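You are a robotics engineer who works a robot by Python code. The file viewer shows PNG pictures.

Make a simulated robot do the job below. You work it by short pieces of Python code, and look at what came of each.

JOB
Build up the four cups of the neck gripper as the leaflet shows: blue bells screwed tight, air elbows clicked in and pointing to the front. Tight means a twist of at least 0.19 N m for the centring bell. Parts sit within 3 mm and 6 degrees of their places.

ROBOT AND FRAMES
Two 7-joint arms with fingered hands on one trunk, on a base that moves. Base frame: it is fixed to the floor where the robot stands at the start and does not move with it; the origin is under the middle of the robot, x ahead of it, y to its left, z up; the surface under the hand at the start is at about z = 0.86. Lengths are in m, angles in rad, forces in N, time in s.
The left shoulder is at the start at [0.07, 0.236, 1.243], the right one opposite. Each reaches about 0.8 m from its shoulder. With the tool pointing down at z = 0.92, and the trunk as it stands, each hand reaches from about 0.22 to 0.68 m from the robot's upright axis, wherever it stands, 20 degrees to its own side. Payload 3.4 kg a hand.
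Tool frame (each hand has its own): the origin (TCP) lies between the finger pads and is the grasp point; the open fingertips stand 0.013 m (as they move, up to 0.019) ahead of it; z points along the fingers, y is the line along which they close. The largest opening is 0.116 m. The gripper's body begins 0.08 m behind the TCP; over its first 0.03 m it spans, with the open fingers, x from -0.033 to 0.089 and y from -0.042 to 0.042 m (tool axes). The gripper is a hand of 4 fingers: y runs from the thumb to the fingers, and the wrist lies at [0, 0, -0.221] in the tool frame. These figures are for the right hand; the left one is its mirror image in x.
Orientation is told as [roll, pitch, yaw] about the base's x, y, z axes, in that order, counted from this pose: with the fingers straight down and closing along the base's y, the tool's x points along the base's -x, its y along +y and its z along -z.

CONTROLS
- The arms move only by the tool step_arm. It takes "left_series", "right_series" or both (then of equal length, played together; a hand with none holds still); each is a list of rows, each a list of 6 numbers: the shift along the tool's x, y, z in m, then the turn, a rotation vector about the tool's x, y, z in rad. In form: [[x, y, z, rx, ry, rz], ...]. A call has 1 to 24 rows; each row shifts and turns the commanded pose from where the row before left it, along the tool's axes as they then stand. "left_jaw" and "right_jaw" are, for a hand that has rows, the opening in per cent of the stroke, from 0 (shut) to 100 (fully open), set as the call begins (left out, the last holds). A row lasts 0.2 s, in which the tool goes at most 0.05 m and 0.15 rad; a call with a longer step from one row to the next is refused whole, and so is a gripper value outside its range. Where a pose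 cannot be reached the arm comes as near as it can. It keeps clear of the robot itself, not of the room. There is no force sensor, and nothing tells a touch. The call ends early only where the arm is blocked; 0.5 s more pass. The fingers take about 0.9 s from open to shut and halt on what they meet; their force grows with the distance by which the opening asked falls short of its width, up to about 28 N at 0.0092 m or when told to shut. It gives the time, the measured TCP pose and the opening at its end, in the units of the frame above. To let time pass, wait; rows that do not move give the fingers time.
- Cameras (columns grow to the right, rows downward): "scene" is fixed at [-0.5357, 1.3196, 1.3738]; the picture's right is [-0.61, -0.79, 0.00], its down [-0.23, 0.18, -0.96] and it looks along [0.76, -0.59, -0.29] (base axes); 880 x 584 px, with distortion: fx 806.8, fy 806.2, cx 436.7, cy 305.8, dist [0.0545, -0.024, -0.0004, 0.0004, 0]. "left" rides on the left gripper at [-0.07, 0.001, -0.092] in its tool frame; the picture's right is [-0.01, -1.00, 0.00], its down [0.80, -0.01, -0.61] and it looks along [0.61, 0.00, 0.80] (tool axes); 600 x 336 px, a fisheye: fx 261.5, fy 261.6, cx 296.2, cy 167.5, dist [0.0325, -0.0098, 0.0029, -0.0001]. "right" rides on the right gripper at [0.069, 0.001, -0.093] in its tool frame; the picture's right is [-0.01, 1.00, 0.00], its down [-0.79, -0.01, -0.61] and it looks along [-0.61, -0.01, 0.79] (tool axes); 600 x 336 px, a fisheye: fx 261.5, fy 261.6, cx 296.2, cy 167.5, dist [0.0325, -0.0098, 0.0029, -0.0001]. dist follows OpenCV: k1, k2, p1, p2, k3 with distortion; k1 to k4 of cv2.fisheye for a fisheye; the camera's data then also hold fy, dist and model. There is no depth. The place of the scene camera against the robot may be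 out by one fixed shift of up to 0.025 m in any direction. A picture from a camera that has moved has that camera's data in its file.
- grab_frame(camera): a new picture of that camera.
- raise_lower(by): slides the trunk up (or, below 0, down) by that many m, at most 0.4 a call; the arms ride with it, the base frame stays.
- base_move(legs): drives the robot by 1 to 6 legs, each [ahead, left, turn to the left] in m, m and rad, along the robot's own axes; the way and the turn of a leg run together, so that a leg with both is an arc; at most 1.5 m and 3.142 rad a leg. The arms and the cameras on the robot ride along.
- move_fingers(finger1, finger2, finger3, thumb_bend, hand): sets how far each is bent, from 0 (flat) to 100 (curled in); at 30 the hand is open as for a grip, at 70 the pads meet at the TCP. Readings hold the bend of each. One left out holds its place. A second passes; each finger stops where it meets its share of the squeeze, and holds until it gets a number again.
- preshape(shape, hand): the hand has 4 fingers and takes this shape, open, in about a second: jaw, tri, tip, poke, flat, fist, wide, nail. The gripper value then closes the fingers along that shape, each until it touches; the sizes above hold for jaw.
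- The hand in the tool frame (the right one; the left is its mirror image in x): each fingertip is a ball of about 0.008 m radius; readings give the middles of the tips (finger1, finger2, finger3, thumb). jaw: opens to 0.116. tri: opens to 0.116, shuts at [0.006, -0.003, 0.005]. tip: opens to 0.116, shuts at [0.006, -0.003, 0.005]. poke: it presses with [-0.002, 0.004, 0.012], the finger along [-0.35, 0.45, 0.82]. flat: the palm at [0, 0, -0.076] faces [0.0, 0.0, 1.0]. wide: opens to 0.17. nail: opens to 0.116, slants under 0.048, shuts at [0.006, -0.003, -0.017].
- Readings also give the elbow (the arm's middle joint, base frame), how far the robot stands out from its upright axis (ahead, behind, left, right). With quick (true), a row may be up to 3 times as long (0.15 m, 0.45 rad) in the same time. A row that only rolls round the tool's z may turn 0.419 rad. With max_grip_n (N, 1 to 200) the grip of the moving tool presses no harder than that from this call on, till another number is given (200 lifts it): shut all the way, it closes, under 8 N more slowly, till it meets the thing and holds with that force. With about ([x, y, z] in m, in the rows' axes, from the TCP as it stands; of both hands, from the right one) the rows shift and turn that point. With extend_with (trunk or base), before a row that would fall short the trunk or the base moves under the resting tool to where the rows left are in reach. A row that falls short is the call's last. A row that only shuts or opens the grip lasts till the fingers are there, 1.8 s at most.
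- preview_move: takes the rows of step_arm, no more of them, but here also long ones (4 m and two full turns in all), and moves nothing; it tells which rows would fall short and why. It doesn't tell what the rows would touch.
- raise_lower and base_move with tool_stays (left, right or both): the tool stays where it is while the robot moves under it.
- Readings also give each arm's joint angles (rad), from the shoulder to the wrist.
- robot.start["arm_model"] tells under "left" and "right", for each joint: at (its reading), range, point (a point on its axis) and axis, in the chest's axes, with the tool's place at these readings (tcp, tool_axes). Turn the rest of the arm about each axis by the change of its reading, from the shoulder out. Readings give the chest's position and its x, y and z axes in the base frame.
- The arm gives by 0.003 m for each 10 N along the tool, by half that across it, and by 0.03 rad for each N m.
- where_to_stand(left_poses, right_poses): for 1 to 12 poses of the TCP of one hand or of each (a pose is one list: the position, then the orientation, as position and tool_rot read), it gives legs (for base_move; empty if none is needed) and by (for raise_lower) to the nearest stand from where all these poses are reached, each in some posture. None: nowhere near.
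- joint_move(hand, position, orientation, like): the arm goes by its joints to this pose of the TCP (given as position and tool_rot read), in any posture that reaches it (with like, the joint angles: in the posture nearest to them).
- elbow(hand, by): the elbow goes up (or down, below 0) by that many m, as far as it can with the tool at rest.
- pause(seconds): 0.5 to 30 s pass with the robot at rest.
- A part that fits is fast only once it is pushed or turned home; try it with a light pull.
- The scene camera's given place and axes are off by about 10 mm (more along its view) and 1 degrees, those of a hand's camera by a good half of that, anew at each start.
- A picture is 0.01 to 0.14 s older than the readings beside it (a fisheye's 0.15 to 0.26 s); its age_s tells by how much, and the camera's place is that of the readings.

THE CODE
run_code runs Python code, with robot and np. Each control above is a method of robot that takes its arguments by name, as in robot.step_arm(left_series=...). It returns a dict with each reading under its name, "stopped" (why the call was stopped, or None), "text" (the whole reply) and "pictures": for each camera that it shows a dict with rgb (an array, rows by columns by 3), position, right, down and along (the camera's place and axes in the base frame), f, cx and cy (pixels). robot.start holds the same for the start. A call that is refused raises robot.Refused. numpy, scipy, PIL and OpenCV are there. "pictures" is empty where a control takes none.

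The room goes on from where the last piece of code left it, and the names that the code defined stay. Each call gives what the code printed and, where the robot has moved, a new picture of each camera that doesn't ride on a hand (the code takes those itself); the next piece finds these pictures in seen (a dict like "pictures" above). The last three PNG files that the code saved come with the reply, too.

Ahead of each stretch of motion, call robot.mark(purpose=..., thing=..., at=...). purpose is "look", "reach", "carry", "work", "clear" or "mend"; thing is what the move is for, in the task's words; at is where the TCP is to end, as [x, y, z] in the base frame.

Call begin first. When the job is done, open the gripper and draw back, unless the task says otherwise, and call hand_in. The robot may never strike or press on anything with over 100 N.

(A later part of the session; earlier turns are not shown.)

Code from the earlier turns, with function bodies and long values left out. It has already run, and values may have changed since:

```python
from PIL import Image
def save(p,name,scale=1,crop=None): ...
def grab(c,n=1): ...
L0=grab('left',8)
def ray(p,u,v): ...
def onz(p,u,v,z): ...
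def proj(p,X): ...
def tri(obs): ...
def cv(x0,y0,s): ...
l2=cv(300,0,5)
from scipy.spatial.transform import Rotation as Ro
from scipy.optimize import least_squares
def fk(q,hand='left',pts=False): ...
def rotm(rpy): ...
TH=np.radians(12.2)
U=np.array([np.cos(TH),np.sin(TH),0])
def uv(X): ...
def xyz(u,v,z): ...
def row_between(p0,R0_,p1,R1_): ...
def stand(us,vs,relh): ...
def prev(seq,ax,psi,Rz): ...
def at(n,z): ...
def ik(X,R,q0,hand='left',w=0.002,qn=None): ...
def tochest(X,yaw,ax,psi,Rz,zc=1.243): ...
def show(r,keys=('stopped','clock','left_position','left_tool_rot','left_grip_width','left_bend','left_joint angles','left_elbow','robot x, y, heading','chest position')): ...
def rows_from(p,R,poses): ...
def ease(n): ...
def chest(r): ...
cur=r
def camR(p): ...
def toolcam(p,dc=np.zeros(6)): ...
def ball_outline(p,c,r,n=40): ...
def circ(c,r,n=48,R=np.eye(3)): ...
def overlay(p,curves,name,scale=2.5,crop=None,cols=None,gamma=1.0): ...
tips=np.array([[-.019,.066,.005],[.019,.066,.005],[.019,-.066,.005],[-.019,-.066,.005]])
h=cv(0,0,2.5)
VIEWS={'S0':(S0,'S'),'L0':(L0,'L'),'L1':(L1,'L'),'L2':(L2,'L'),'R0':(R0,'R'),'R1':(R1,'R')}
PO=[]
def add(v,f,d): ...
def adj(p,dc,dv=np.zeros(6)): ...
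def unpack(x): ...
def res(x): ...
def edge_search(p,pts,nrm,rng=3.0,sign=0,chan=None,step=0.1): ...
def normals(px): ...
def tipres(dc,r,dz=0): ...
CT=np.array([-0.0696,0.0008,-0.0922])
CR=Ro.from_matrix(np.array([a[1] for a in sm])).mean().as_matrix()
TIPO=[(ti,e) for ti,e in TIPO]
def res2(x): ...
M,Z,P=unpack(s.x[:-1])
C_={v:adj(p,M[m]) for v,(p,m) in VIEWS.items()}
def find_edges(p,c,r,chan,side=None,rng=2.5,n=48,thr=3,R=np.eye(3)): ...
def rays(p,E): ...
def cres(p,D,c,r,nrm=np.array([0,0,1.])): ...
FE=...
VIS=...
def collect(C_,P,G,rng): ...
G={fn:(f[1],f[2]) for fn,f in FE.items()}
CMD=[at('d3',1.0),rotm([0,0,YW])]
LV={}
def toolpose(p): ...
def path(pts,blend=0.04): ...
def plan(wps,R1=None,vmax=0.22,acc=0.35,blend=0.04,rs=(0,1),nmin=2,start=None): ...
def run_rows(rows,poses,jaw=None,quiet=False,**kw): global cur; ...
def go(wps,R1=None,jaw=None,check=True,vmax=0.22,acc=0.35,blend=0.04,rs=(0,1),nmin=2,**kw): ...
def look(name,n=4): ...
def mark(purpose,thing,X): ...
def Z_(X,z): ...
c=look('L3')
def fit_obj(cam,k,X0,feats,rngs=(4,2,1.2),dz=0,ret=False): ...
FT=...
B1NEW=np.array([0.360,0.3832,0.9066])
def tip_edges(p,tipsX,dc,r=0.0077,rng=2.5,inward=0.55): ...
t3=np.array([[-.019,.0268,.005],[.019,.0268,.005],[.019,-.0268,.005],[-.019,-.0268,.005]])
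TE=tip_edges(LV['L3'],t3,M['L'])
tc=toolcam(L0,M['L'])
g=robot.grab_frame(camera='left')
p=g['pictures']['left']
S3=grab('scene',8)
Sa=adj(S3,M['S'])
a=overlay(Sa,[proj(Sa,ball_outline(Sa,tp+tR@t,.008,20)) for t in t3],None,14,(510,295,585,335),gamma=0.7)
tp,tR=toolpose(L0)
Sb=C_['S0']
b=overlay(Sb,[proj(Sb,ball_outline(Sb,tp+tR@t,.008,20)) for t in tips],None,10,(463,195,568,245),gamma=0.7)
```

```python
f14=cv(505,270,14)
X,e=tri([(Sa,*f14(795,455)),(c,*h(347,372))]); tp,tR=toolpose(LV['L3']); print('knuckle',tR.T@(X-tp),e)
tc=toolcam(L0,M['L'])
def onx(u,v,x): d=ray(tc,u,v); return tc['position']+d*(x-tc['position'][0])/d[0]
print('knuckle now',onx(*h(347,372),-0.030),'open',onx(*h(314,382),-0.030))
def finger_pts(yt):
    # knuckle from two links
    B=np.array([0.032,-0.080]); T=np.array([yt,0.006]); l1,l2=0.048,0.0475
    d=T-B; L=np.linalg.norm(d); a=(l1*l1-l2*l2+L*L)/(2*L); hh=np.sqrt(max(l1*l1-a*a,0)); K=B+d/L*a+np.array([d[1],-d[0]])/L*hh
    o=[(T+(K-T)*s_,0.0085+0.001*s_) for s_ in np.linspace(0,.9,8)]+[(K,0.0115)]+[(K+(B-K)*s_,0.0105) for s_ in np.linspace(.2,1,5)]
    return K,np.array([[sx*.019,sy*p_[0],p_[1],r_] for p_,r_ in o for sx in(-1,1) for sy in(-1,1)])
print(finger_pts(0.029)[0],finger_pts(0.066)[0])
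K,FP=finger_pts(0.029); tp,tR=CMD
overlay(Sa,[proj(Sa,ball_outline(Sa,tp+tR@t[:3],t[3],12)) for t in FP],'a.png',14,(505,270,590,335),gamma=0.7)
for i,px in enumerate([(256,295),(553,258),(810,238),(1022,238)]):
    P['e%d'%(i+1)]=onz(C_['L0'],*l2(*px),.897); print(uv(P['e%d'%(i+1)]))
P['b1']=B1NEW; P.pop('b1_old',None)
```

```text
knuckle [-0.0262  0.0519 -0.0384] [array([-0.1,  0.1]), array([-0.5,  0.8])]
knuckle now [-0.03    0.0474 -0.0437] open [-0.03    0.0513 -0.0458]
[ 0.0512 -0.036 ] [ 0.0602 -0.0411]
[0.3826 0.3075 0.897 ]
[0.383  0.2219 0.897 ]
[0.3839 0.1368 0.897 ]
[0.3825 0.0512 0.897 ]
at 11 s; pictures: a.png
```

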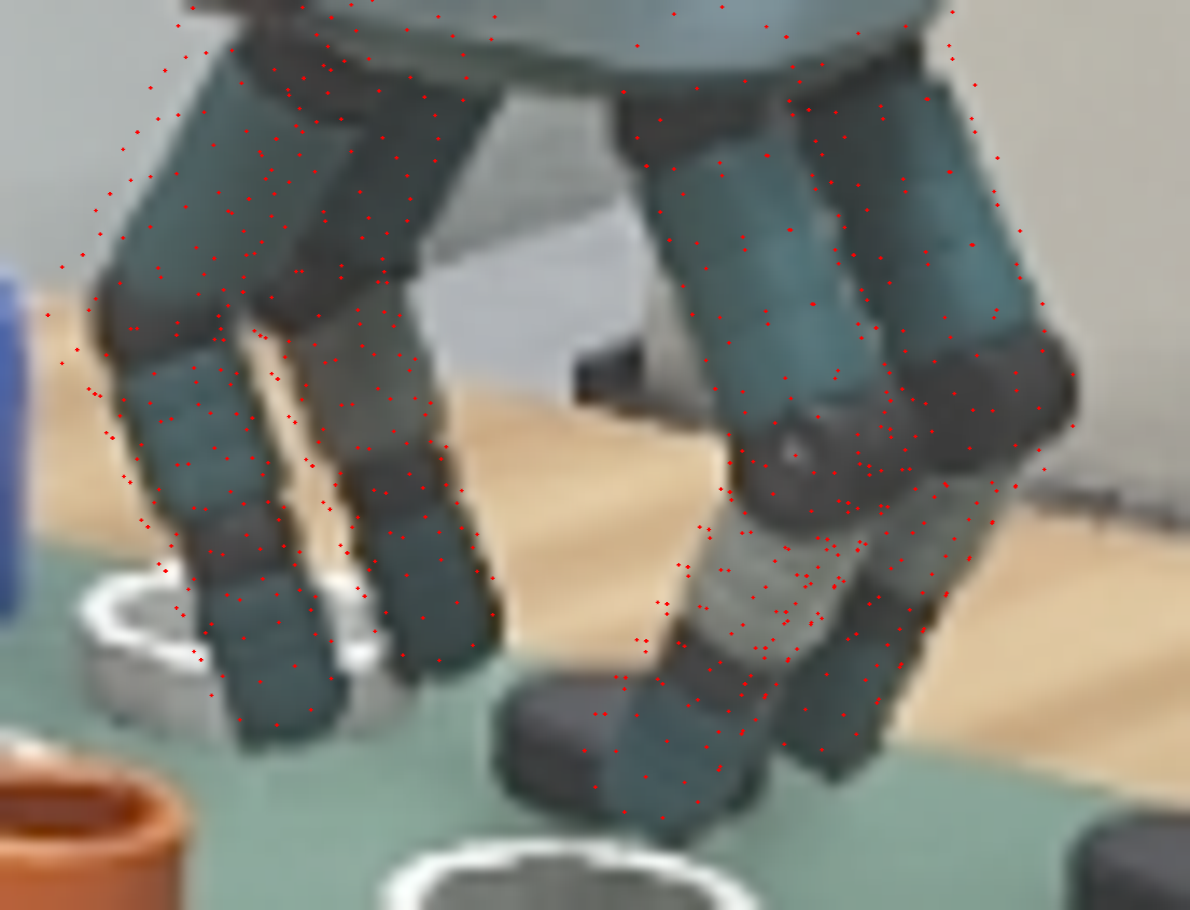

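```python
onmat=set(k for k in P if k[0] in 'drsbe')
OB={'d':(.0195,.872),'r':(.026,.872),'s':(.020,.903),'b':(.030,.907),'e':(.011,.899)}
def clearance(X,yaw,yt,skip,extra=()):
    K,FP=finger_pts(yt); W=FP[:,:3]@rotm([0,0,yaw]).T+X; best=(1,None)
    obs=[(k,P[k],*OB[k[0]]) for k in onmat if k not in skip]+list(extra)
    for k,c_,r_,zt in obs:
        dr=np.maximum(np.linalg.norm(W[:,:2]-c_[:2],axis=1)-r_,0); dz=np.maximum(W[:,2]-zt,0); d=(np.hypot(dr,dz)-FP[:,3]).min()
        if d<best[0]: best=(d,k)
    du=np.maximum(np.abs(W@U-0.383)-0.011,0); dz=np.maximum(W[:,2]-0.879,0); d=(np.hypot(du,dz)-FP[:,3]).min()
    if d<best[0]: best=(d,'rack')
    return best
for k in ['d3','d2','d1','d4']:
    print(k,[(a,round(clearance(Z_(P[k],.8765),TH+np.radians(a),.029,[k])[0]*1e3),clearance(Z_(P[k],.8765),TH+np.radians(a),.029,[k])[1]) for a in range(0,180,15)])
```

```text
d3 [(0, 4, 'd2'), (15, 5, 'd2'), (30, 5, 'b1'), (45, 5, 'b1'), (60, 0, 's1'), (75, -9, 's1'), (90, -9, 's1'), (105, -2, 's1'), (120, -9, 's1'), (135, -9, 's1'), (150, -1, 's1'), (165, 7, 'b1')]
d2 [(0, 4, 'd3'), (15, 2, 'rack'), (30, -4, 'rack'), (45, -7, 'rack'), (60, -9, 'e3'), (75, -9, 'e3'), (90, -8, 'e3'), (105, -6, 'rack'), (120, -9, 'e3'), (135, -9, 'e3'), (150, -4, 'rack'), (165, 2, 'rack')]
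d1 [(0, 22, 'r2'), (15, 15, 'rack'), (30, 9, 'rack'), (45, 5, 'rack'), (60, -2, 'e4'), (75, -5, 'e4'), (90, 3, 'e4'), (105, -2, 'e4'), (120, -5, 'e4'), (135, 2, 'e4'), (150, 9, 'rack'), (165, 15, 'rack')]
d4 [(0, 16, 'r2'), (15, 13, 'r1'), (30, 6, 'r1'), (45, 0, 'r1'), (60, -1, 'r1'), (75, 3, 'r1'), (90, 6, 'r1'), (105, 1, 'r1'), (120, -1, 'r1'), (135, 2, 'r1'), (150, 9, 'r1'), (165, 17, 'r1')]
at 11 s; pictures: none, as the robot has not moved
```

```python
def RY(a): return rotm([0,0,TH+np.radians(a)])
mark('reach','black pad 1',Z_(P['d3'],0.877))
go([Z_(P['d3']+[0.001,0,0],0.930)],RY(8),nmin=8)
print(cur['left_fingertips'])
c=look('L4'); overlay(c,[proj(c,circ(v,G[k[0]+'_to'][0])) for k,v in P.items() if k[0] in 'drsb'],'b.png',2.5,gamma=0.7)
for k in 'd3 d2'.split():
    o=fit_obj(c,k,P[k],FT[k[0]],(6,3,1.5,1.2)); print(k,((o[0]-P[k][:2])*1e3).round(1),o[1:])
```

```text
cmd [0.411  0.2978 0.93  ] read-cmd mm [ 0.6 -0.8  0.1] w 0.0383 q [1.011, 0.871, -1.318, 2.225, -1.965, 1.634, 0.077] chz 1.2435 t 15.3
[[-0.0185, 0.0284, 0.0055], [0.0183, 0.0269, 0.0053], [0.0191, -0.027, 0.0045], [-0.0187, -0.0282, 0.0047]]
L4 cam-tcp - cmd mm [ 0.1 -0.6  0.6] rot mrad [-0.9  0.4 -1.4]
d3 [0.2 1.6] (29, np.float64(0.2))
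d2 [-1.8  1.1] (17, np.float64(0.12))
at 15 s; pictures: scene, b.png
```

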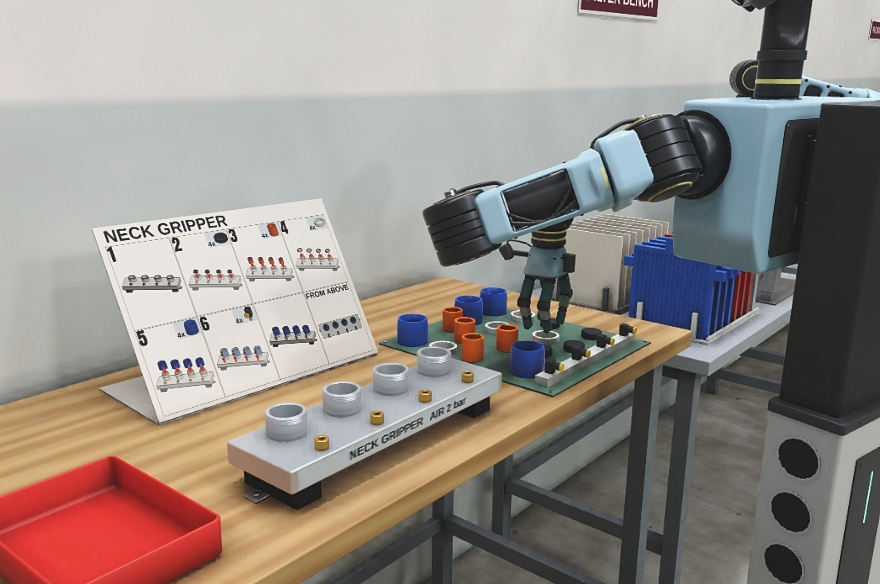

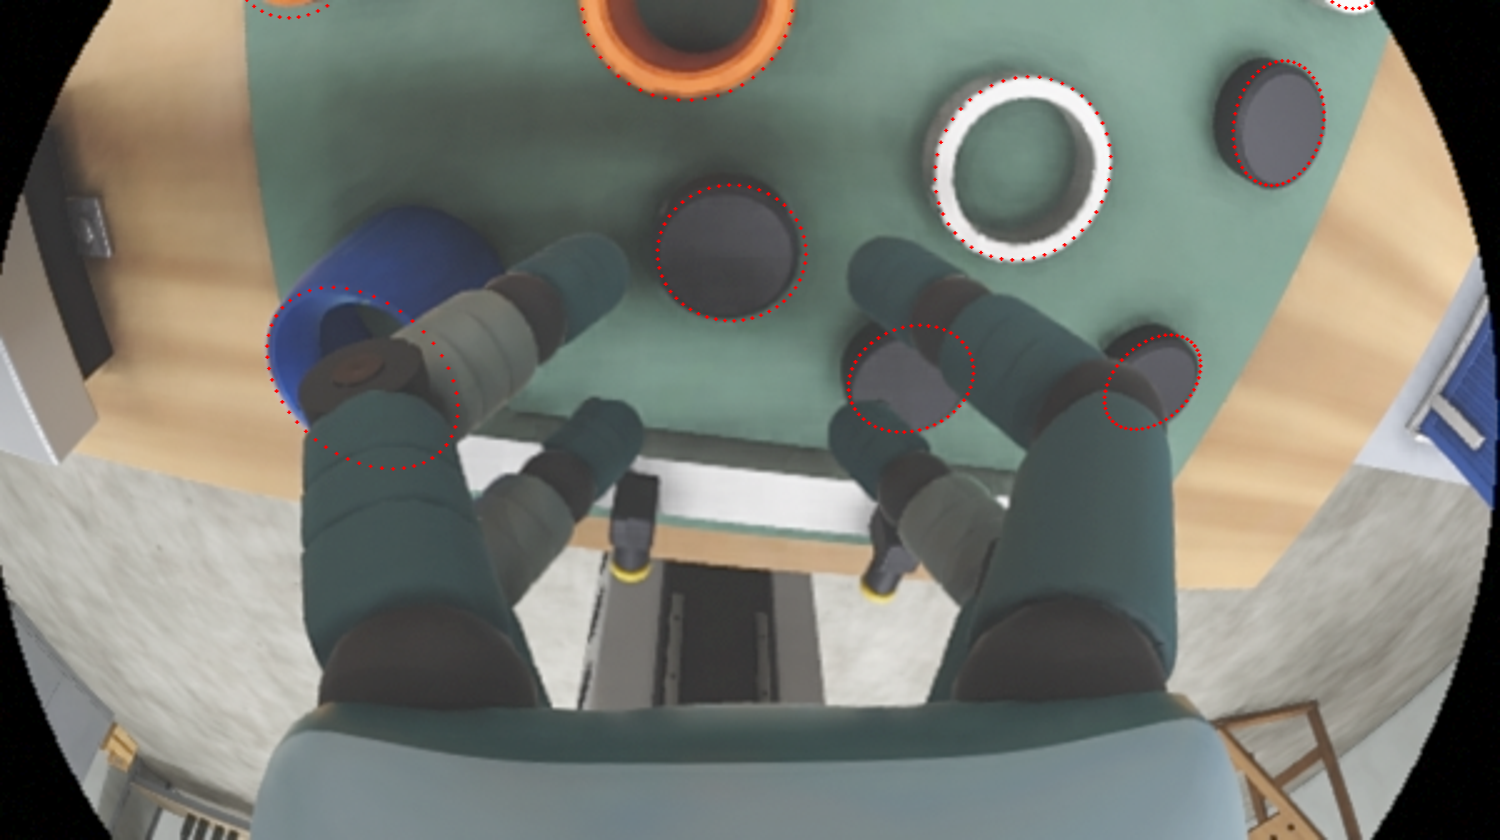

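```python
t4=np.array([[-.019,.0277,.005],[.019,.0277,.005],[.019,-.0277,.005],[-.019,-.0277,.005]])
TE4=tip_edges(LV['L4'],t4,M['L'])
tc=toolcam(L0,M['L'])
overlay(LV['L4'],[proj(tc,ball_outline(tc,t,.0077)) for t in t4]+[e for t,e in TE4],'a.png',8,(195,60,385,210),cols=[(255,0,0)]*4+[(255,255,0)]*4,gamma=0.7)
VIEWS['L3']=(LV['L3'],'L'); VIEWS['L4']=(LV['L4'],'L')
VIS['L3']='d1 d3 r2 s1 s3 s4 d4'; VIS['L4']='d3 d4 r2 s1'
VIS['L2']='d1 d2 d3 d4 r2 s1 s3 s4'; VIS['L1']='c3 c4 p2 p3 p4 d1 d2 r2 s1'; VIS['S0']='c1 c2 c3 c4 p1 p2 p3 p4 d1 d2 d4 r1 r2 s2 b2 b4'
DV={v:np.zeros(6) for v in VIEWS}
TIPE=[(tips[ti],e) for ti,e in TIPO]
def tipres2(dc,r,TE):
    tc=toolcam(L0,dc); o=[]; A=np.stack([tc['right'],tc['down'],tc['along']])
    for t,e in TE:
        if len(e)==0: continue
        c_=t-tc['position']; L=np.linalg.norm(c_); o.append((np.arccos(rays(tc,e)@A@c_/L)-np.arcsin(r/L))*261.5)
    return np.concatenate(o)
def BA(TE,rng=2.0,usePO=True):
    C_={v:adj(p,M[m],DV[v]) for v,(p,m) in VIEWS.items()}
    O=collect(C_,P,G,rng); vs=[v for v in VIEWS if VIEWS[v][1]!='S']; ks=[k for k in P if k[0]!='e' and k!='b1']; fs=list(FE)
    x0=np.r_[M['S'],M['L'],M['R'],0.0077,np.concatenate([DV[v] for v in vs]),np.concatenate([P[k][:2] for k in ks]),np.concatenate([G[f] for f in fs])]
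    def un(x):
        M_={'S':x[:6],'L':x[6:12],'R':x[12:18]}; i=19; D={v:np.zeros(6) for v in VIEWS}
        for v in vs: D[v]=x[i:i+6]; i+=6
        P_={}
        for k in ks: P_[k]=x[i:i+2]; i+=2
        G_={f:x[i+2*j:i+2*j+2] for j,f in enumerate(fs)}; return M_,D,P_,G_
    def f(x):
        M_,D,P_,G_=un(x); C={v:adj(p,M_[m],D[v]) for v,(p,m) in VIEWS.items()}
        o=[cres(C[v],Dr,np.r_[P_[k],G_[fn][1]],G_[fn][0])/0.9 for v,k,fn,E,Dr in O]
        o+=[(proj(C[v],np.r_[P_[k],G_[k[0]+'_to'][1]])[0]-px)/0.7 for v,k,px in PO if k!='b1' and v[0] in 'RS']
        o+=[tipres2(M_['L'],x[18],TE)/1.2,[(x[18]-.008)/.0005],M_['S']/np.r_[[.02]*3,[.015]*3],M_['L']/np.r_[[.005]*3,[.008]*3],M_['R']/np.r_[[.005]*3,[.008]*3]]
        o+=[D[v]/np.r_[[.0008]*3,[.002]*3] for v in vs]
        return np.concatenate(o)
    ss=least_squares(f,x0,loss='soft_l1',x_scale=1e-3,max_nfev=25); M_,D,P_,G_=un(ss.x)
    M.update(M_); DV.update(D)
    for f_ in fs: G[f_]=tuple(G_[f_])
    for k in ks: P[k]=np.r_[P_[k],G[k[0]+'_to'][1]]
    sd=np.sqrt(np.diag(np.linalg.inv(ss.jac.T@ss.jac))); print('L',M['L'],'sd',sd[6:12],'rtip',ss.x[18],'med',np.median(np.abs(ss.fun)))
    return O
import time; t0=time.time()
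BA(TIPE+TE4,4); BA(TIPE+TE4,1.5); print(time.time()-t0)
print({k:(v*1e3).round(1) for k,v in DV.items()}); print({k:np.round(v,4) for k,v in G.items()}); print(M)
for k in P: print(k,P[k],uv(P[k]))
print(tipres2(M['L'],.0077,TIPE+TE4).round(1))
```

```text
L [-0.0003  0.0076 -0.008  -0.0011  0.0116  0.0033] sd [0.0003 0.0003 0.0004 0.0019 0.0019 0.0015] rtip 0.007803852141055886 med 0.17766772010810605
L [-0.0002  0.0076 -0.008  -0.001   0.0111  0.0032] sd [0.0003 0.0003 0.0004 0.0019 0.0019 0.0015] rtip 0.00780201191928955 med 0.17755876143968596
29.694615125656128
{'S0': array([0., 0., 0., 0., 0., 0.]), 'L0': array([-0.1,  0.6,  1.1, -0.5,  0.4, -0.7]), 'L1': array([-0.1, -1.4,  1.2,  0.4,  0.1,  0.1]), 'L2': array([ 1.5,  0.1, -0.8,  0.4, -1.5, -0.5]), 'R0': array([-0.1,  0.4, -0.1,  0.2,  0.2,  0.6]), 'R1': array([-0. , -0.5,  0.2, -0.7, -0.5, -0.6]), 'L3': array([-0. , -0.2, -0.7,  1.2,  1.9, -0.7]), 'L4': array([-0.5,  0.4, -0.2,  0.2, -0.2,  8.1])}
{'d_to': array([0.0194, 0.8746]), 'd_bot': array([0.0194, 0.8634]), 'r_to': array([0.0256, 0.8735]), 'r_ti': array([0.0204, 0.8735]), 'r_bot': array([0.0255, 0.8623]), 's_to': array([0.0198, 0.9035]), 's_ti': array([0.015 , 0.9033]), 's_bot': array([0.0196, 0.8633]), 'b_to': array([0.027 , 0.9088]), 'b_bot': array([0.0283, 0.8615]), 'c_ti': array([0.0207, 0.9479]), 'c_to': array([0.0251, 0.9479]), 'p_ti': array([0.0042, 0.931 ]), 'p_to': array([0.0081, 0.9318])}
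{'S': array([ 0.0246,  0.0113,  0.0026,  0.0053,  0.008 , -0.0112]), 'L': array([-0.0002,  0.0076, -0.008 , -0.001 ,  0.0111,  0.0032]), 'R': array([-0.0032, -0.0019, -0.0017, -0.0051, -0.0116, -0.0047])}
d1 [0.4239 0.1512 0.8746] [0.4462 0.0583 0.8746]
d2 [0.3925 0.2339 0.8746] [0.4331 0.1457 0.8746]
d3 [0.4108 0.2999 0.8746] [0.4649 0.2063 0.8746]
d4 [0.5182 0.1679 0.8746] [0.5419 0.0546 0.8746]
r1 [0.5854 0.1782 0.8735] [0.6098 0.0505 0.8735]
r2 [0.4631 0.2362 0.8735] [0.5025 0.133  0.8735]
r3 [0.5602 0.272  0.8735] [0.605  0.1474 0.8735]
r4 [0.5293 0.4332 0.8735] [0.6089 0.3116 0.8735]
s1 [0.4699 0.33   0.9035] [0.529  0.2232 0.9035]
s2 [0.4681 0.4145 0.9035] [0.5451 0.3062 0.9035]
s3 [0.5507 0.3643 0.9035] [0.6152 0.2397 0.9035]
b1 [0.36   0.3832 0.9066] [0.4328 0.2985 0.9066]
b2 [0.6593 0.1942 0.9088] [0.6854 0.0505 0.9088]
b4 [0.6049 0.4457 0.9088] [0.6854 0.3078 0.9088]
s4 [0.6175 0.34   0.9035] [0.6754 0.2018 0.9035]
b3 [0.6397 0.278  0.9088] [0.684  0.1365 0.9088]
c1 [0.2882 0.8746 0.9479] [0.4665 0.794  0.9479]
c2 [0.3083 0.7815 0.9479] [0.4665 0.6987 0.9479]
c3 [0.3285 0.6883 0.9479] [0.4665 0.6033 0.9479]
c4 [0.3487 0.5951 0.9479] [0.4666 0.508  0.9479]
p1 [0.2249 0.8613 0.9318] [0.4018 0.7943 0.9318]
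p2 [0.2452 0.7679 0.9318] [0.4019 0.6987 0.9318]
p3 [0.2651 0.675  0.9318] [0.4018 0.6037 0.9318]
p4 [0.2855 0.5816 0.9318] [0.402  0.5082 0.9318]
e1 [0.309  0.3814 0.897 ] [0.3826 0.3075 0.897 ]
e2 [0.3275 0.2979 0.897 ] [0.383  0.2219 0.897 ]
e3 [0.3463 0.2148 0.897 ] [0.3839 0.1368 0.897 ]
e4 [0.3631 0.1308 0.897 ] [0.3825 0.0512 0.897 ]
[-0.1 -0.6 -0.6 -0.9 -0.4 -0.6 -0.5 -0.8 -0.4 -0.3 -0.4 -0.4 -0.4 -0.2  1.3  0.8  0.4  0.4  0.3  0.2  0.3 -0.  -0.2 -0.2 -0.4 -0.6 -0.7 -0.5 -0.2
 -0.5 -0.5 -0.4 -0.4 -0.2 -0.3 -0.2  0.1 -0.  -0.4 -0.4  0.2  0.1  0.4  0.5  0.7  0.8  0.8  0.8  0.4  0.7  1.   2.5  2.5  1.5  0.5  0.6  1.2  1.2
  1.3  1.4  1.   1.   0.7  0.3  0.4  0.2  0.4  0.3  0.5  1.1  1.1  1.2  1.2  1.2  0.9  0.8  1.1  2.1  0.  -0.  -0.3  0.4  0.1 -0.2  0.1 -0.2 -0.1
 -0.2 -0.4 -0.2 -0.1 -0.6 -0.7 -0.3  0.3  0.4  0.5  0. ]
at 15 s; pictures: a.png
```

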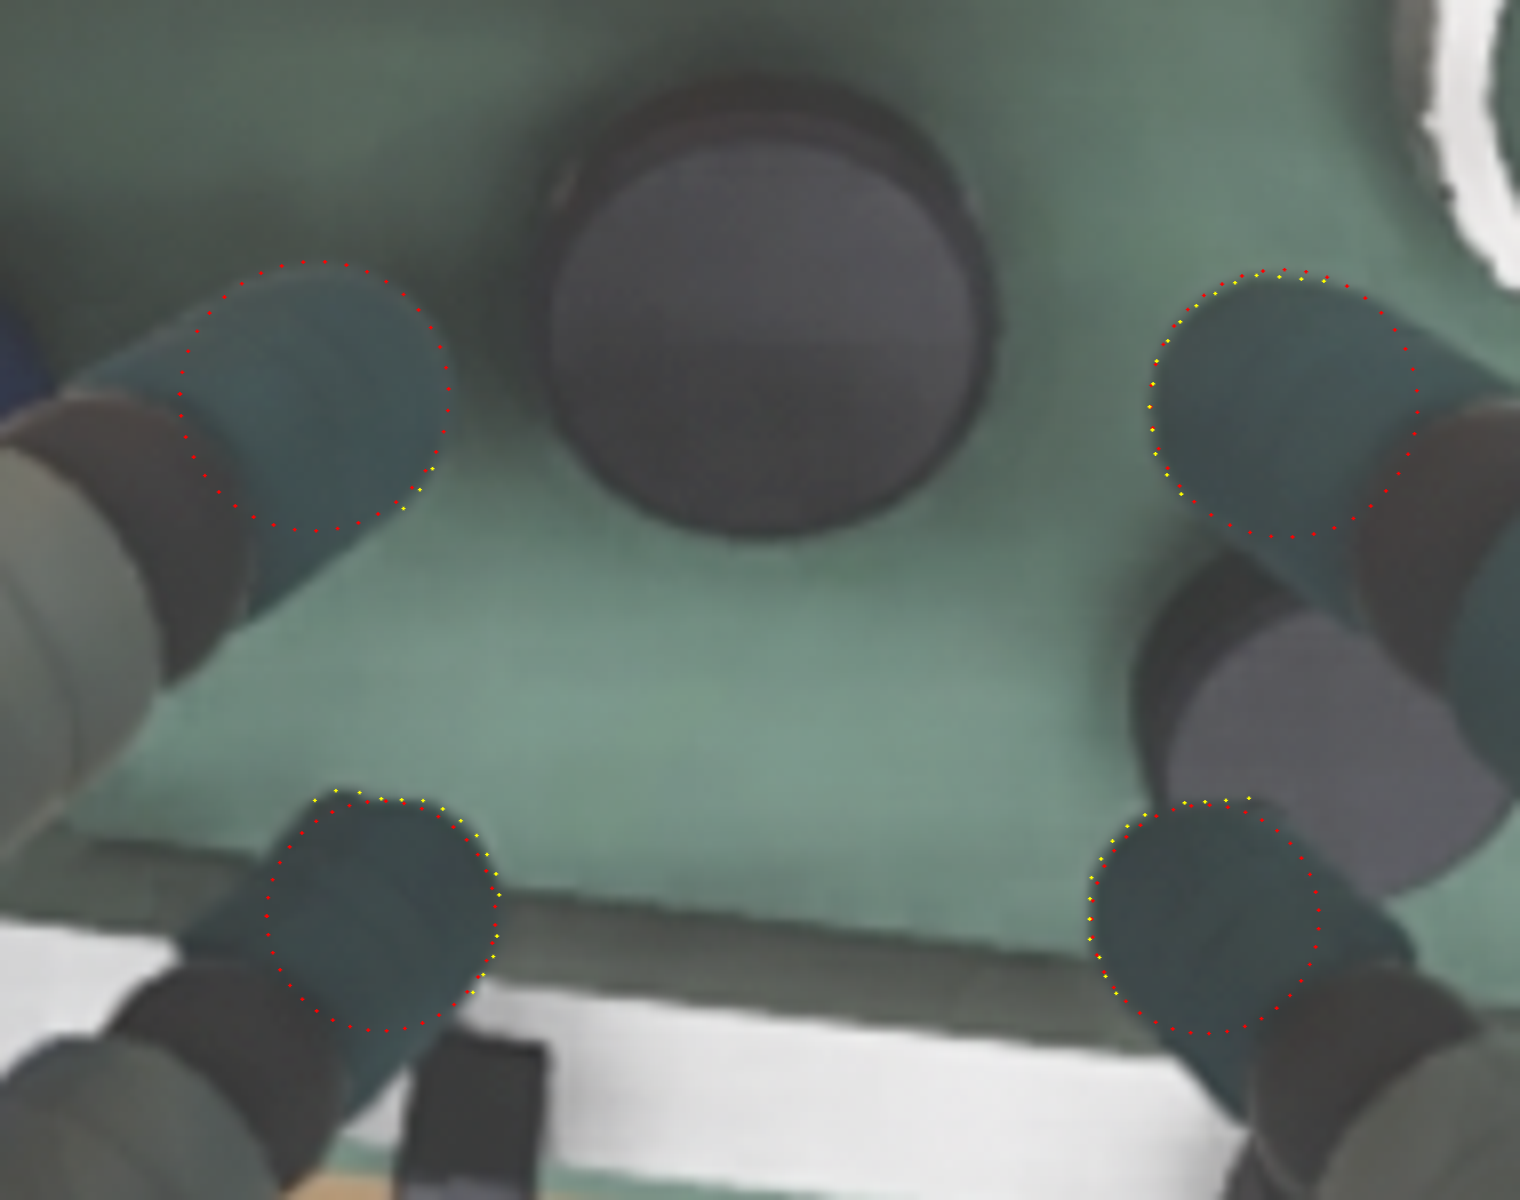

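```python
def settle(rp,n=2):
    rows,poses=rp; return rows+[[0.]*6]*n,poses+[poses[-1]]*n
def go(wps,R1=None,jaw=None,check=True,vmax=0.22,acc=0.35,blend=0.04,rs=(0,1),nmin=2,hold=1,**kw):
    rows,poses=settle(plan(wps,R1,vmax,acc,blend,rs,nmin),hold)
    if check:
        pv=robot.preview_move(left_series=rows[:24])
        if 'every row is in reach' not in pv['text']: print(pv['text']); raise RuntimeError('reach')
    return run_rows(rows,poses,jaw,**kw)
def grip(jaw,N=None,n=1):
    kw={} if N is None else dict(max_grip_n=N)
    r=run_rows([[0.]*6]*n,[(CMD[0],CMD[1])]*n,jaw,**kw); print('  tips',r['left_fingertips'],r['left_bend']); return r
c=adj(LV['L4'],M['L']); o=fit_obj(c,'d3',P['d3'],FT['d'],(3,1.5,1.2)); tp,tR=toolpose(LV['L4'])
dl=o[0]-tp[:2]; print(o,dl)
tgt=np.r_[CMD[0][:2]+dl,0.8772]
go([Z_(tgt,0.90),tgt],acc=0.15,blend=0.015)
print(cur['left_fingertips'])
c=look('L5'); save(LV['L5'],'a.png',5,(170,60,420,240))
```

```text
(array([0.411 , 0.3001]), 30, np.float64(0.1)) [-0.0001  0.0028]
cmd [0.4109 0.3007 0.8772] read-cmd mm [-0.4 -1.6  0.9] w 0.0383 q [0.927, 0.864, -1.391, 2.15, -2.089, 1.529, 0.04] chz 1.2435 t 16.8
[[-0.0185, 0.0284, 0.0055], [0.0183, 0.0269, 0.0053], [0.0191, -0.027, 0.0045], [-0.0187, -0.0282, 0.0047]]
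L5 cam-tcp - cmd mm [-1.2  0.3  2.7] rot mrad [ 0.7  2.6 -0.4]
at 17 s; pictures: scene, a.png
```

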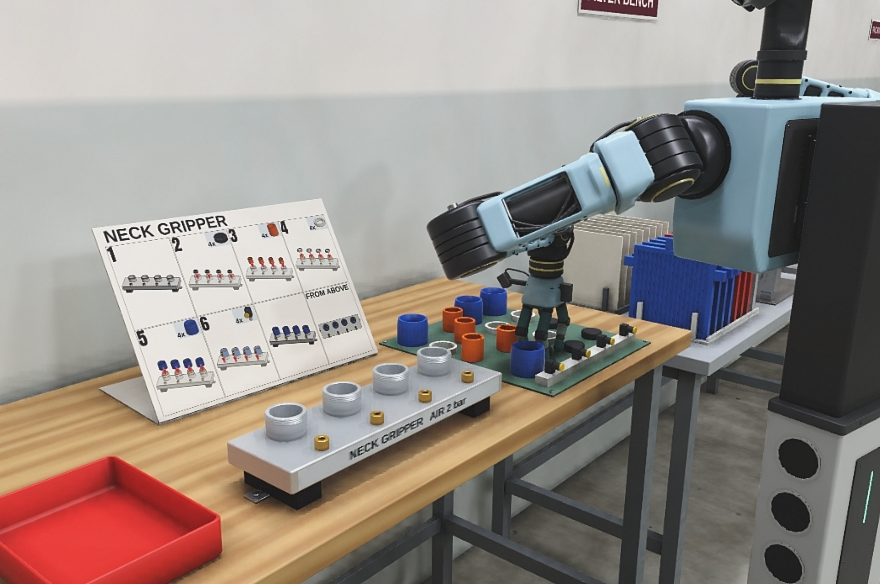

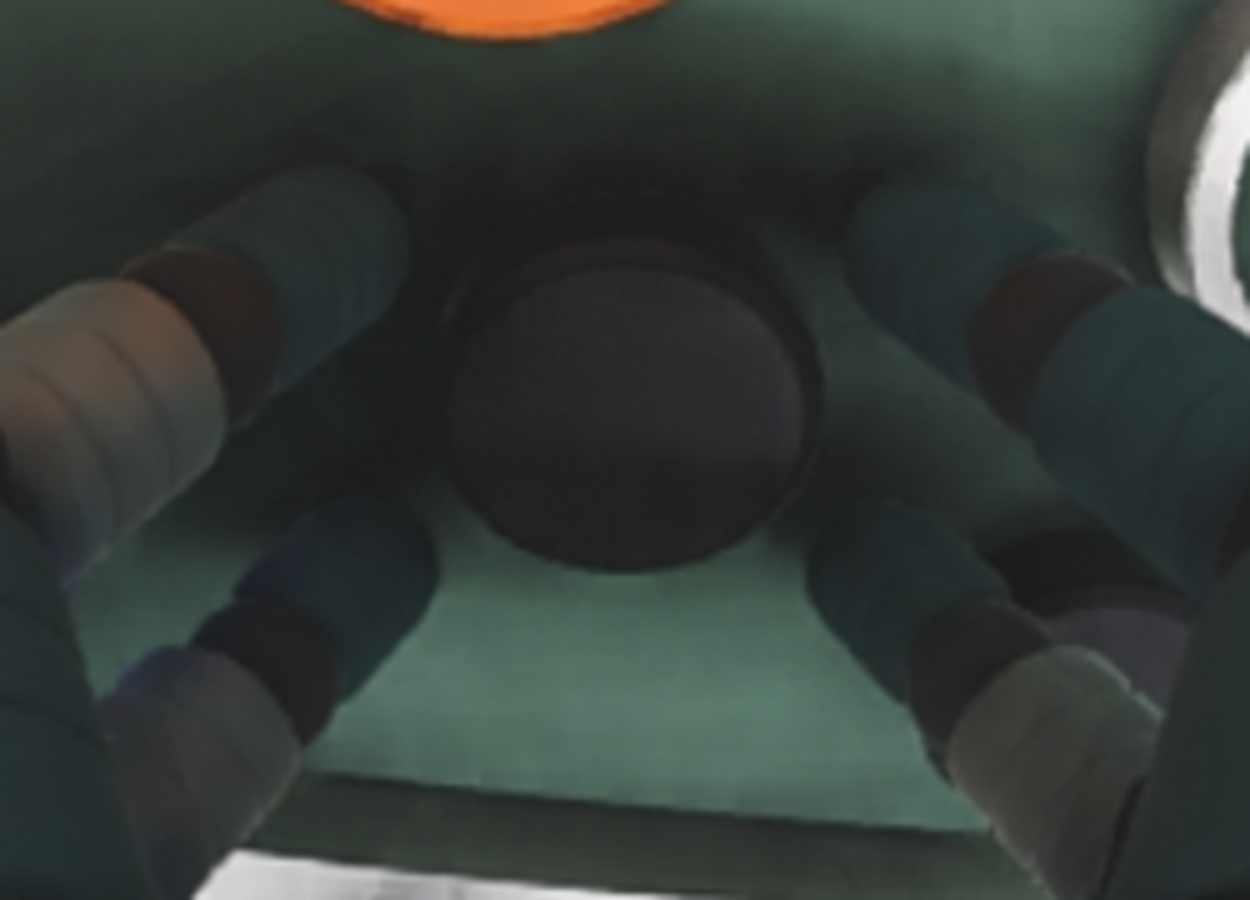

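```python
FT['d']=['d_to','d_bot']
def locate(p,objs,rngs=(5,2.5,1.2),show_=None,crop=None,sc=2.5,sig=(.002,.004),mask=None,gamma=0.7):
    """objs: list of (xy, feature name, dz). fits the view's pose; returns tool pose in the model frame"""
    dv=np.zeros(6)
    for rng in rngs:
        cam=adj(p,M['L'],dv); oo=[]
        for xy,fn,dz in objs:
            cl,_,_,ch,side=FE[fn]; r_,z_=G[fn]; c_=np.r_[xy[:2],z_+dz]; E=find_edges(cam,c_,r_,ch,side,rng,thr=2)
            if mask is not None and len(E): E=E[~mask(E)]
            if len(E)>2: oo.append((c_,r_,rays(cam,E),E))
        def f(x):
            cam=adj(p,M['L'],x); return np.r_[np.concatenate([cres(cam,D,c_,r_) for c_,r_,D,E in oo])/0.7,x[:3]/sig[0],x[3:]/sig[1]]
        ss=least_squares(f,dv,loss='cauchy',x_scale=1e-3); dv=ss.x
    cam=adj(p,M['L'],dv); R=Ro.from_rotvec(dv[3:]).as_matrix()@camR(p)@CR.T; tp=p['position']+dv[:3]-R@CT
    if show_: overlay(cam,[proj(cam,circ(o[0],o[1])) for o in oo]+[o[3] for o in oo],show_,sc,crop,cols=[(255,0,0)]*len(oo)+[(255,255,0)]*len(oo),gamma=gamma)
    return tp,R,cam,(len(ss.fun)-6,round(float(np.median(np.abs(ss.fun[:-6]))*0.7),2))
def objs(ks): return [(P[k],fn,0) for k in ks.split() for fn in FT[k[0]]]
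tp,R,cam,info=locate(LV['L5'],objs('d3 r2 s1 d4'),show_='a.png',gamma=0.5)
print(tp,tp-CMD[0],Ro.from_matrix(R@CMD[1].T).as_rotvec(),info)
```

```text
[0.4101 0.3001 0.8794] [-0.0008 -0.0006  0.0022] [-0.0001  0.0032 -0.0007] (190, 0.15)
at 17 s; pictures: a.png
```

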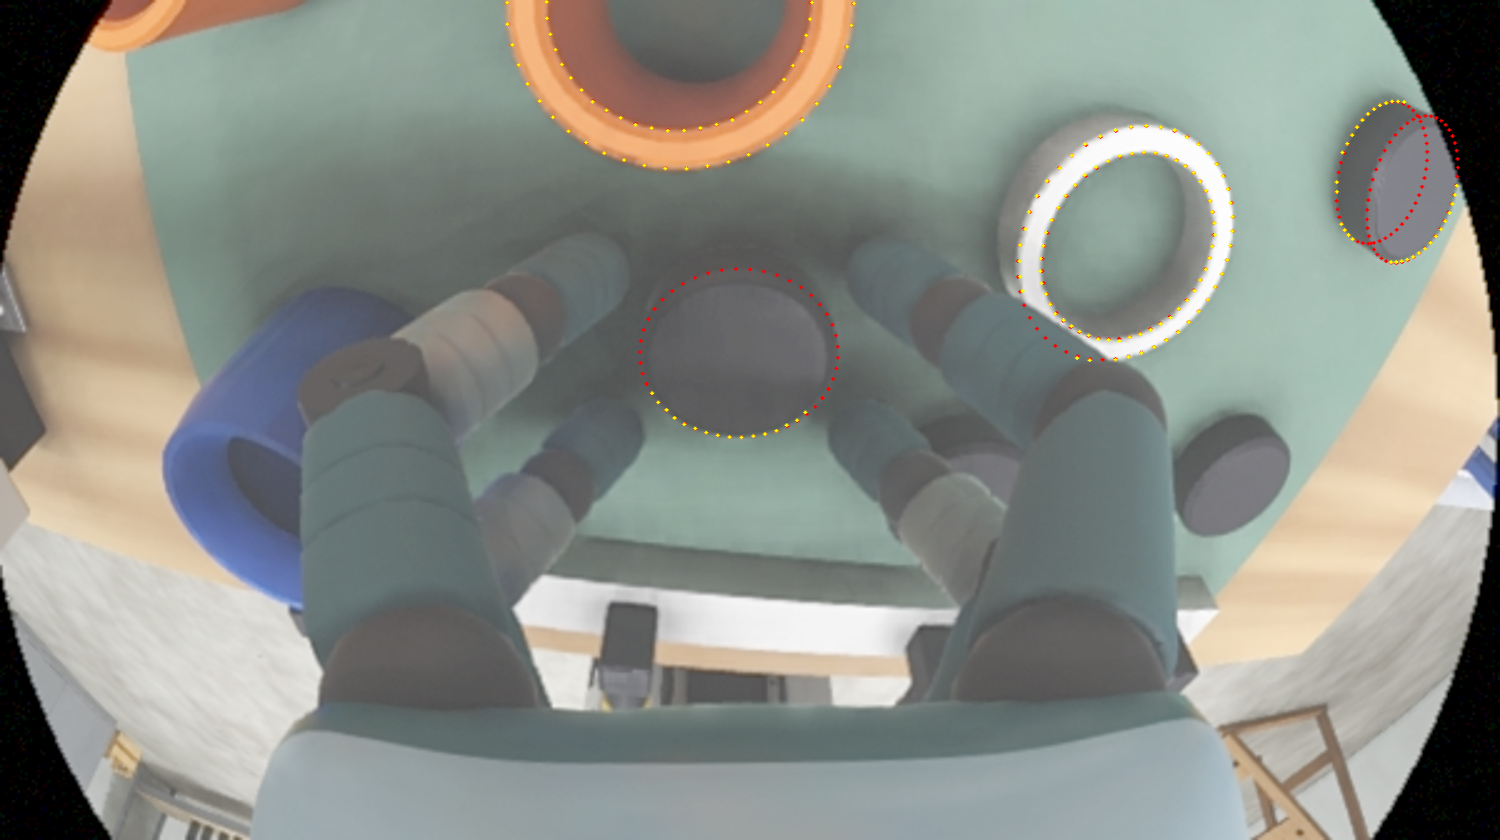

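```python
go([CMD[0]+[0.0006,0,-0.003]],nmin=1,hold=0)
print(cur['left_fingertips'])
c=look('L6'); tp,R,cam,info=locate(LV['L6'],objs('d3 r2 s1 d4')); print(tp,tp-CMD[0],info)
```

```text
cmd [0.4115 0.3007 0.8742] read-cmd mm [-0.7 -1.1  3. ] w 0.0386 q [0.925, 0.864, -1.393, 2.147, -2.093, 1.524, 0.038] chz 1.2423 t 17.4
[[-0.0185, 0.0284, 0.0055], [0.0183, 0.0269, 0.0053], [0.0191, -0.027, 0.0045], [-0.0187, -0.0282, 0.0047]]
L6 cam-tcp - cmd mm [-1.1 -1.   3.7] rot mrad [-0.3 -0.4  0.9]
[0.4102 0.3003 0.8771] [-0.0013 -0.0004  0.0029] (186, 0.17)
at 17 s; pictures: scene
```

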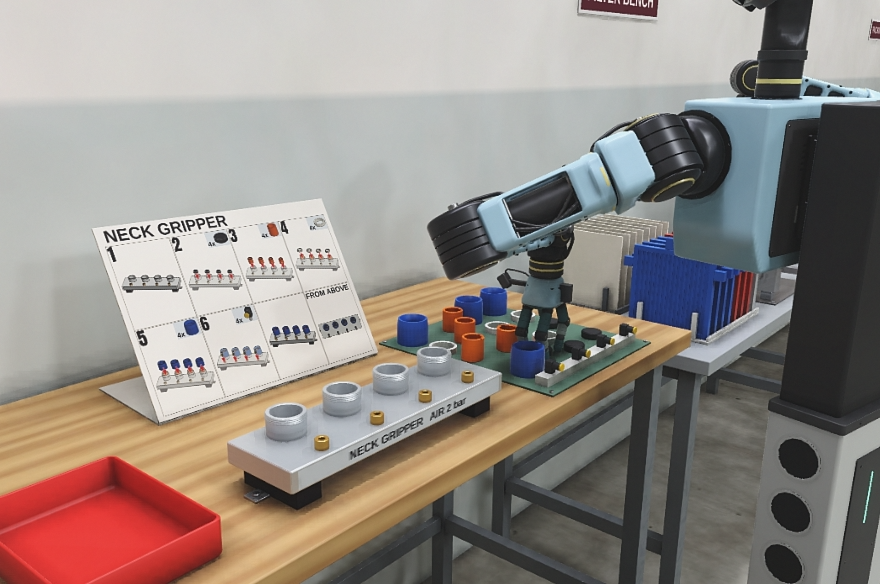

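```python
grip(0,8)
c=look('L7'); tp,R,cam,info=locate(LV['L7'],objs('r2 s1 d4')); print(tp,tp-CMD[0],info)
overlay(cam,[proj(cam,circ(P['d3'],.0194))],'a.png',6,(190,70,400,220),gamma=0.5)
```

```text
cmd [0.4115 0.3007 0.8742] read-cmd mm [-0.2 -1.2  4.8] w 0.023 q [0.927, 0.862, -1.391, 2.147, -2.091, 1.525, 0.037] chz 1.2421 t 18.2
  tips [[-0.0189, 0.0175, 0.0051], [0.0182, 0.0257, 0.0044], [0.019, -0.0188, 0.0047], [-0.0201, -0.0208, 0.0058]] [63.0, 58.0, 62.0, 62.0]
L7 cam-tcp - cmd mm [-1.  -1.   5.4] rot mrad [-2.5 -3.6 -4.7]
[0.4104 0.2999 0.8775] [-0.0012 -0.0008  0.0033] (176, 0.11)
at 18 s; pictures: scene, a.png
```

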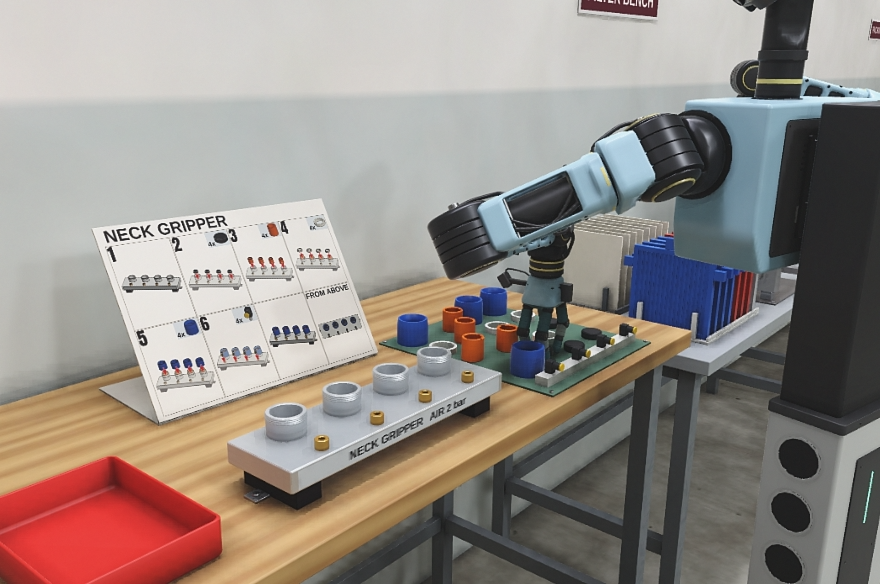

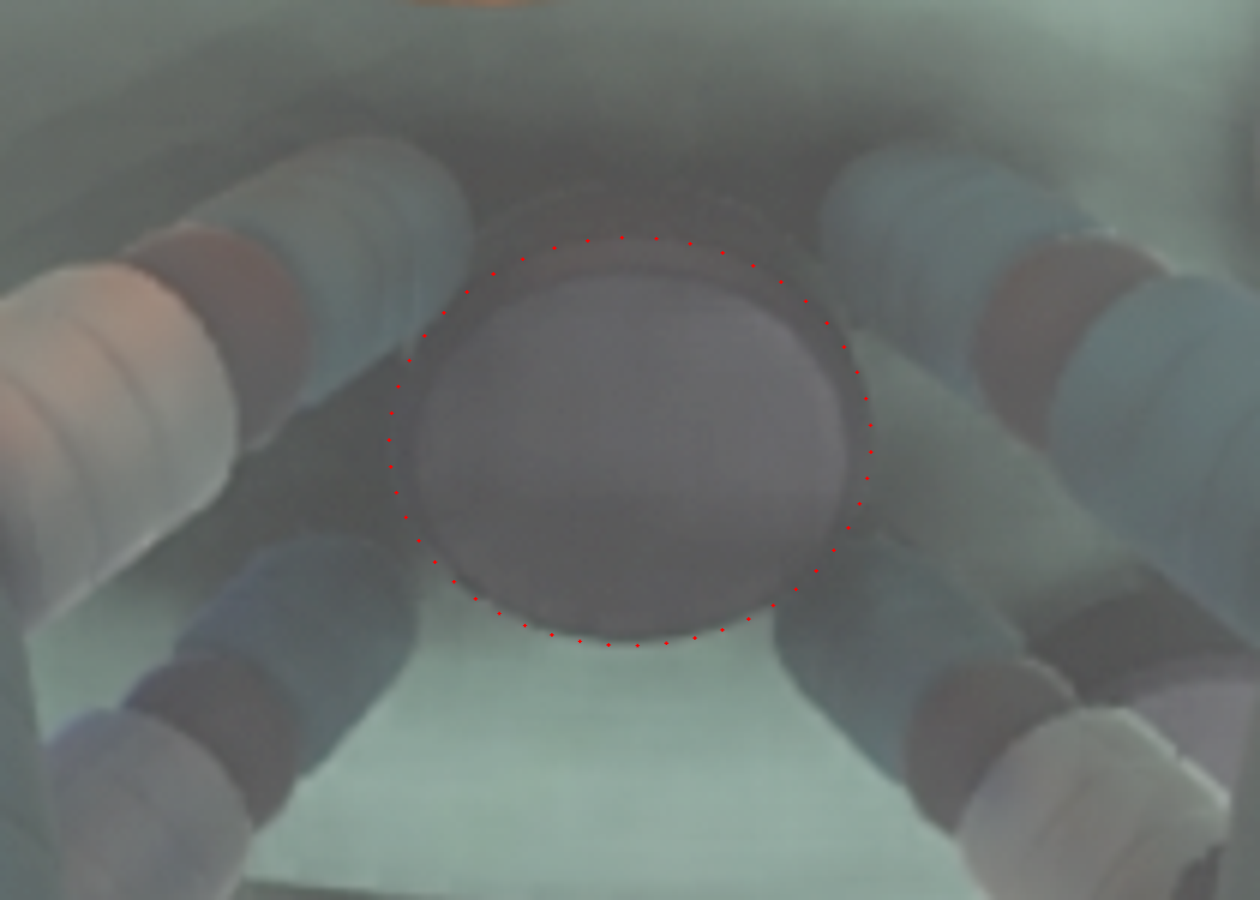

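```python
mark('carry','black pad 1',Z_(P['c1'],0.965))
go([CMD[0]+[0,0,0.035]],acc=0.08,jaw=0)
print(cur['left_fingertips'],cur['left_bend'])
c=look('L8'); tp,R,cam,info=locate(LV['L8'],objs('r2 s1 d4')); print(tp,tp-CMD[0],info)
tc=toolcam(LV['L8'],M['L'])
overlay(tc,[proj(tc,circ([0,0,0.003],.0194))],'a.png',6,(190,70,400,220),gamma=0.5)
save(grab('scene',4),'s.png',12,(505,295,595,365))
```

```text
cmd [0.4115 0.3007 0.9092] read-cmd mm [0.2 0.2 0.3] w 0.0181 q [0.972, 0.876, -1.344, 2.201, -2.018, 1.592, 0.058] chz 1.2441 t 20.4
[[-0.0196, 0.017, 0.0044], [0.0192, 0.0173, 0.0035], [0.0182, -0.0156, 0.004], [-0.0186, -0.0151, 0.0034]] [64.0, 64.0, 65.0, 64.0]
L8 cam-tcp - cmd mm [-1.3 -0.2  1.4] rot mrad [-1.   0.8  1.1]
[0.4106 0.3003 0.909 ] [-0.0009 -0.0004 -0.0002] (191, 0.1)
at 20 s; pictures: scene, a.png, s.png
```

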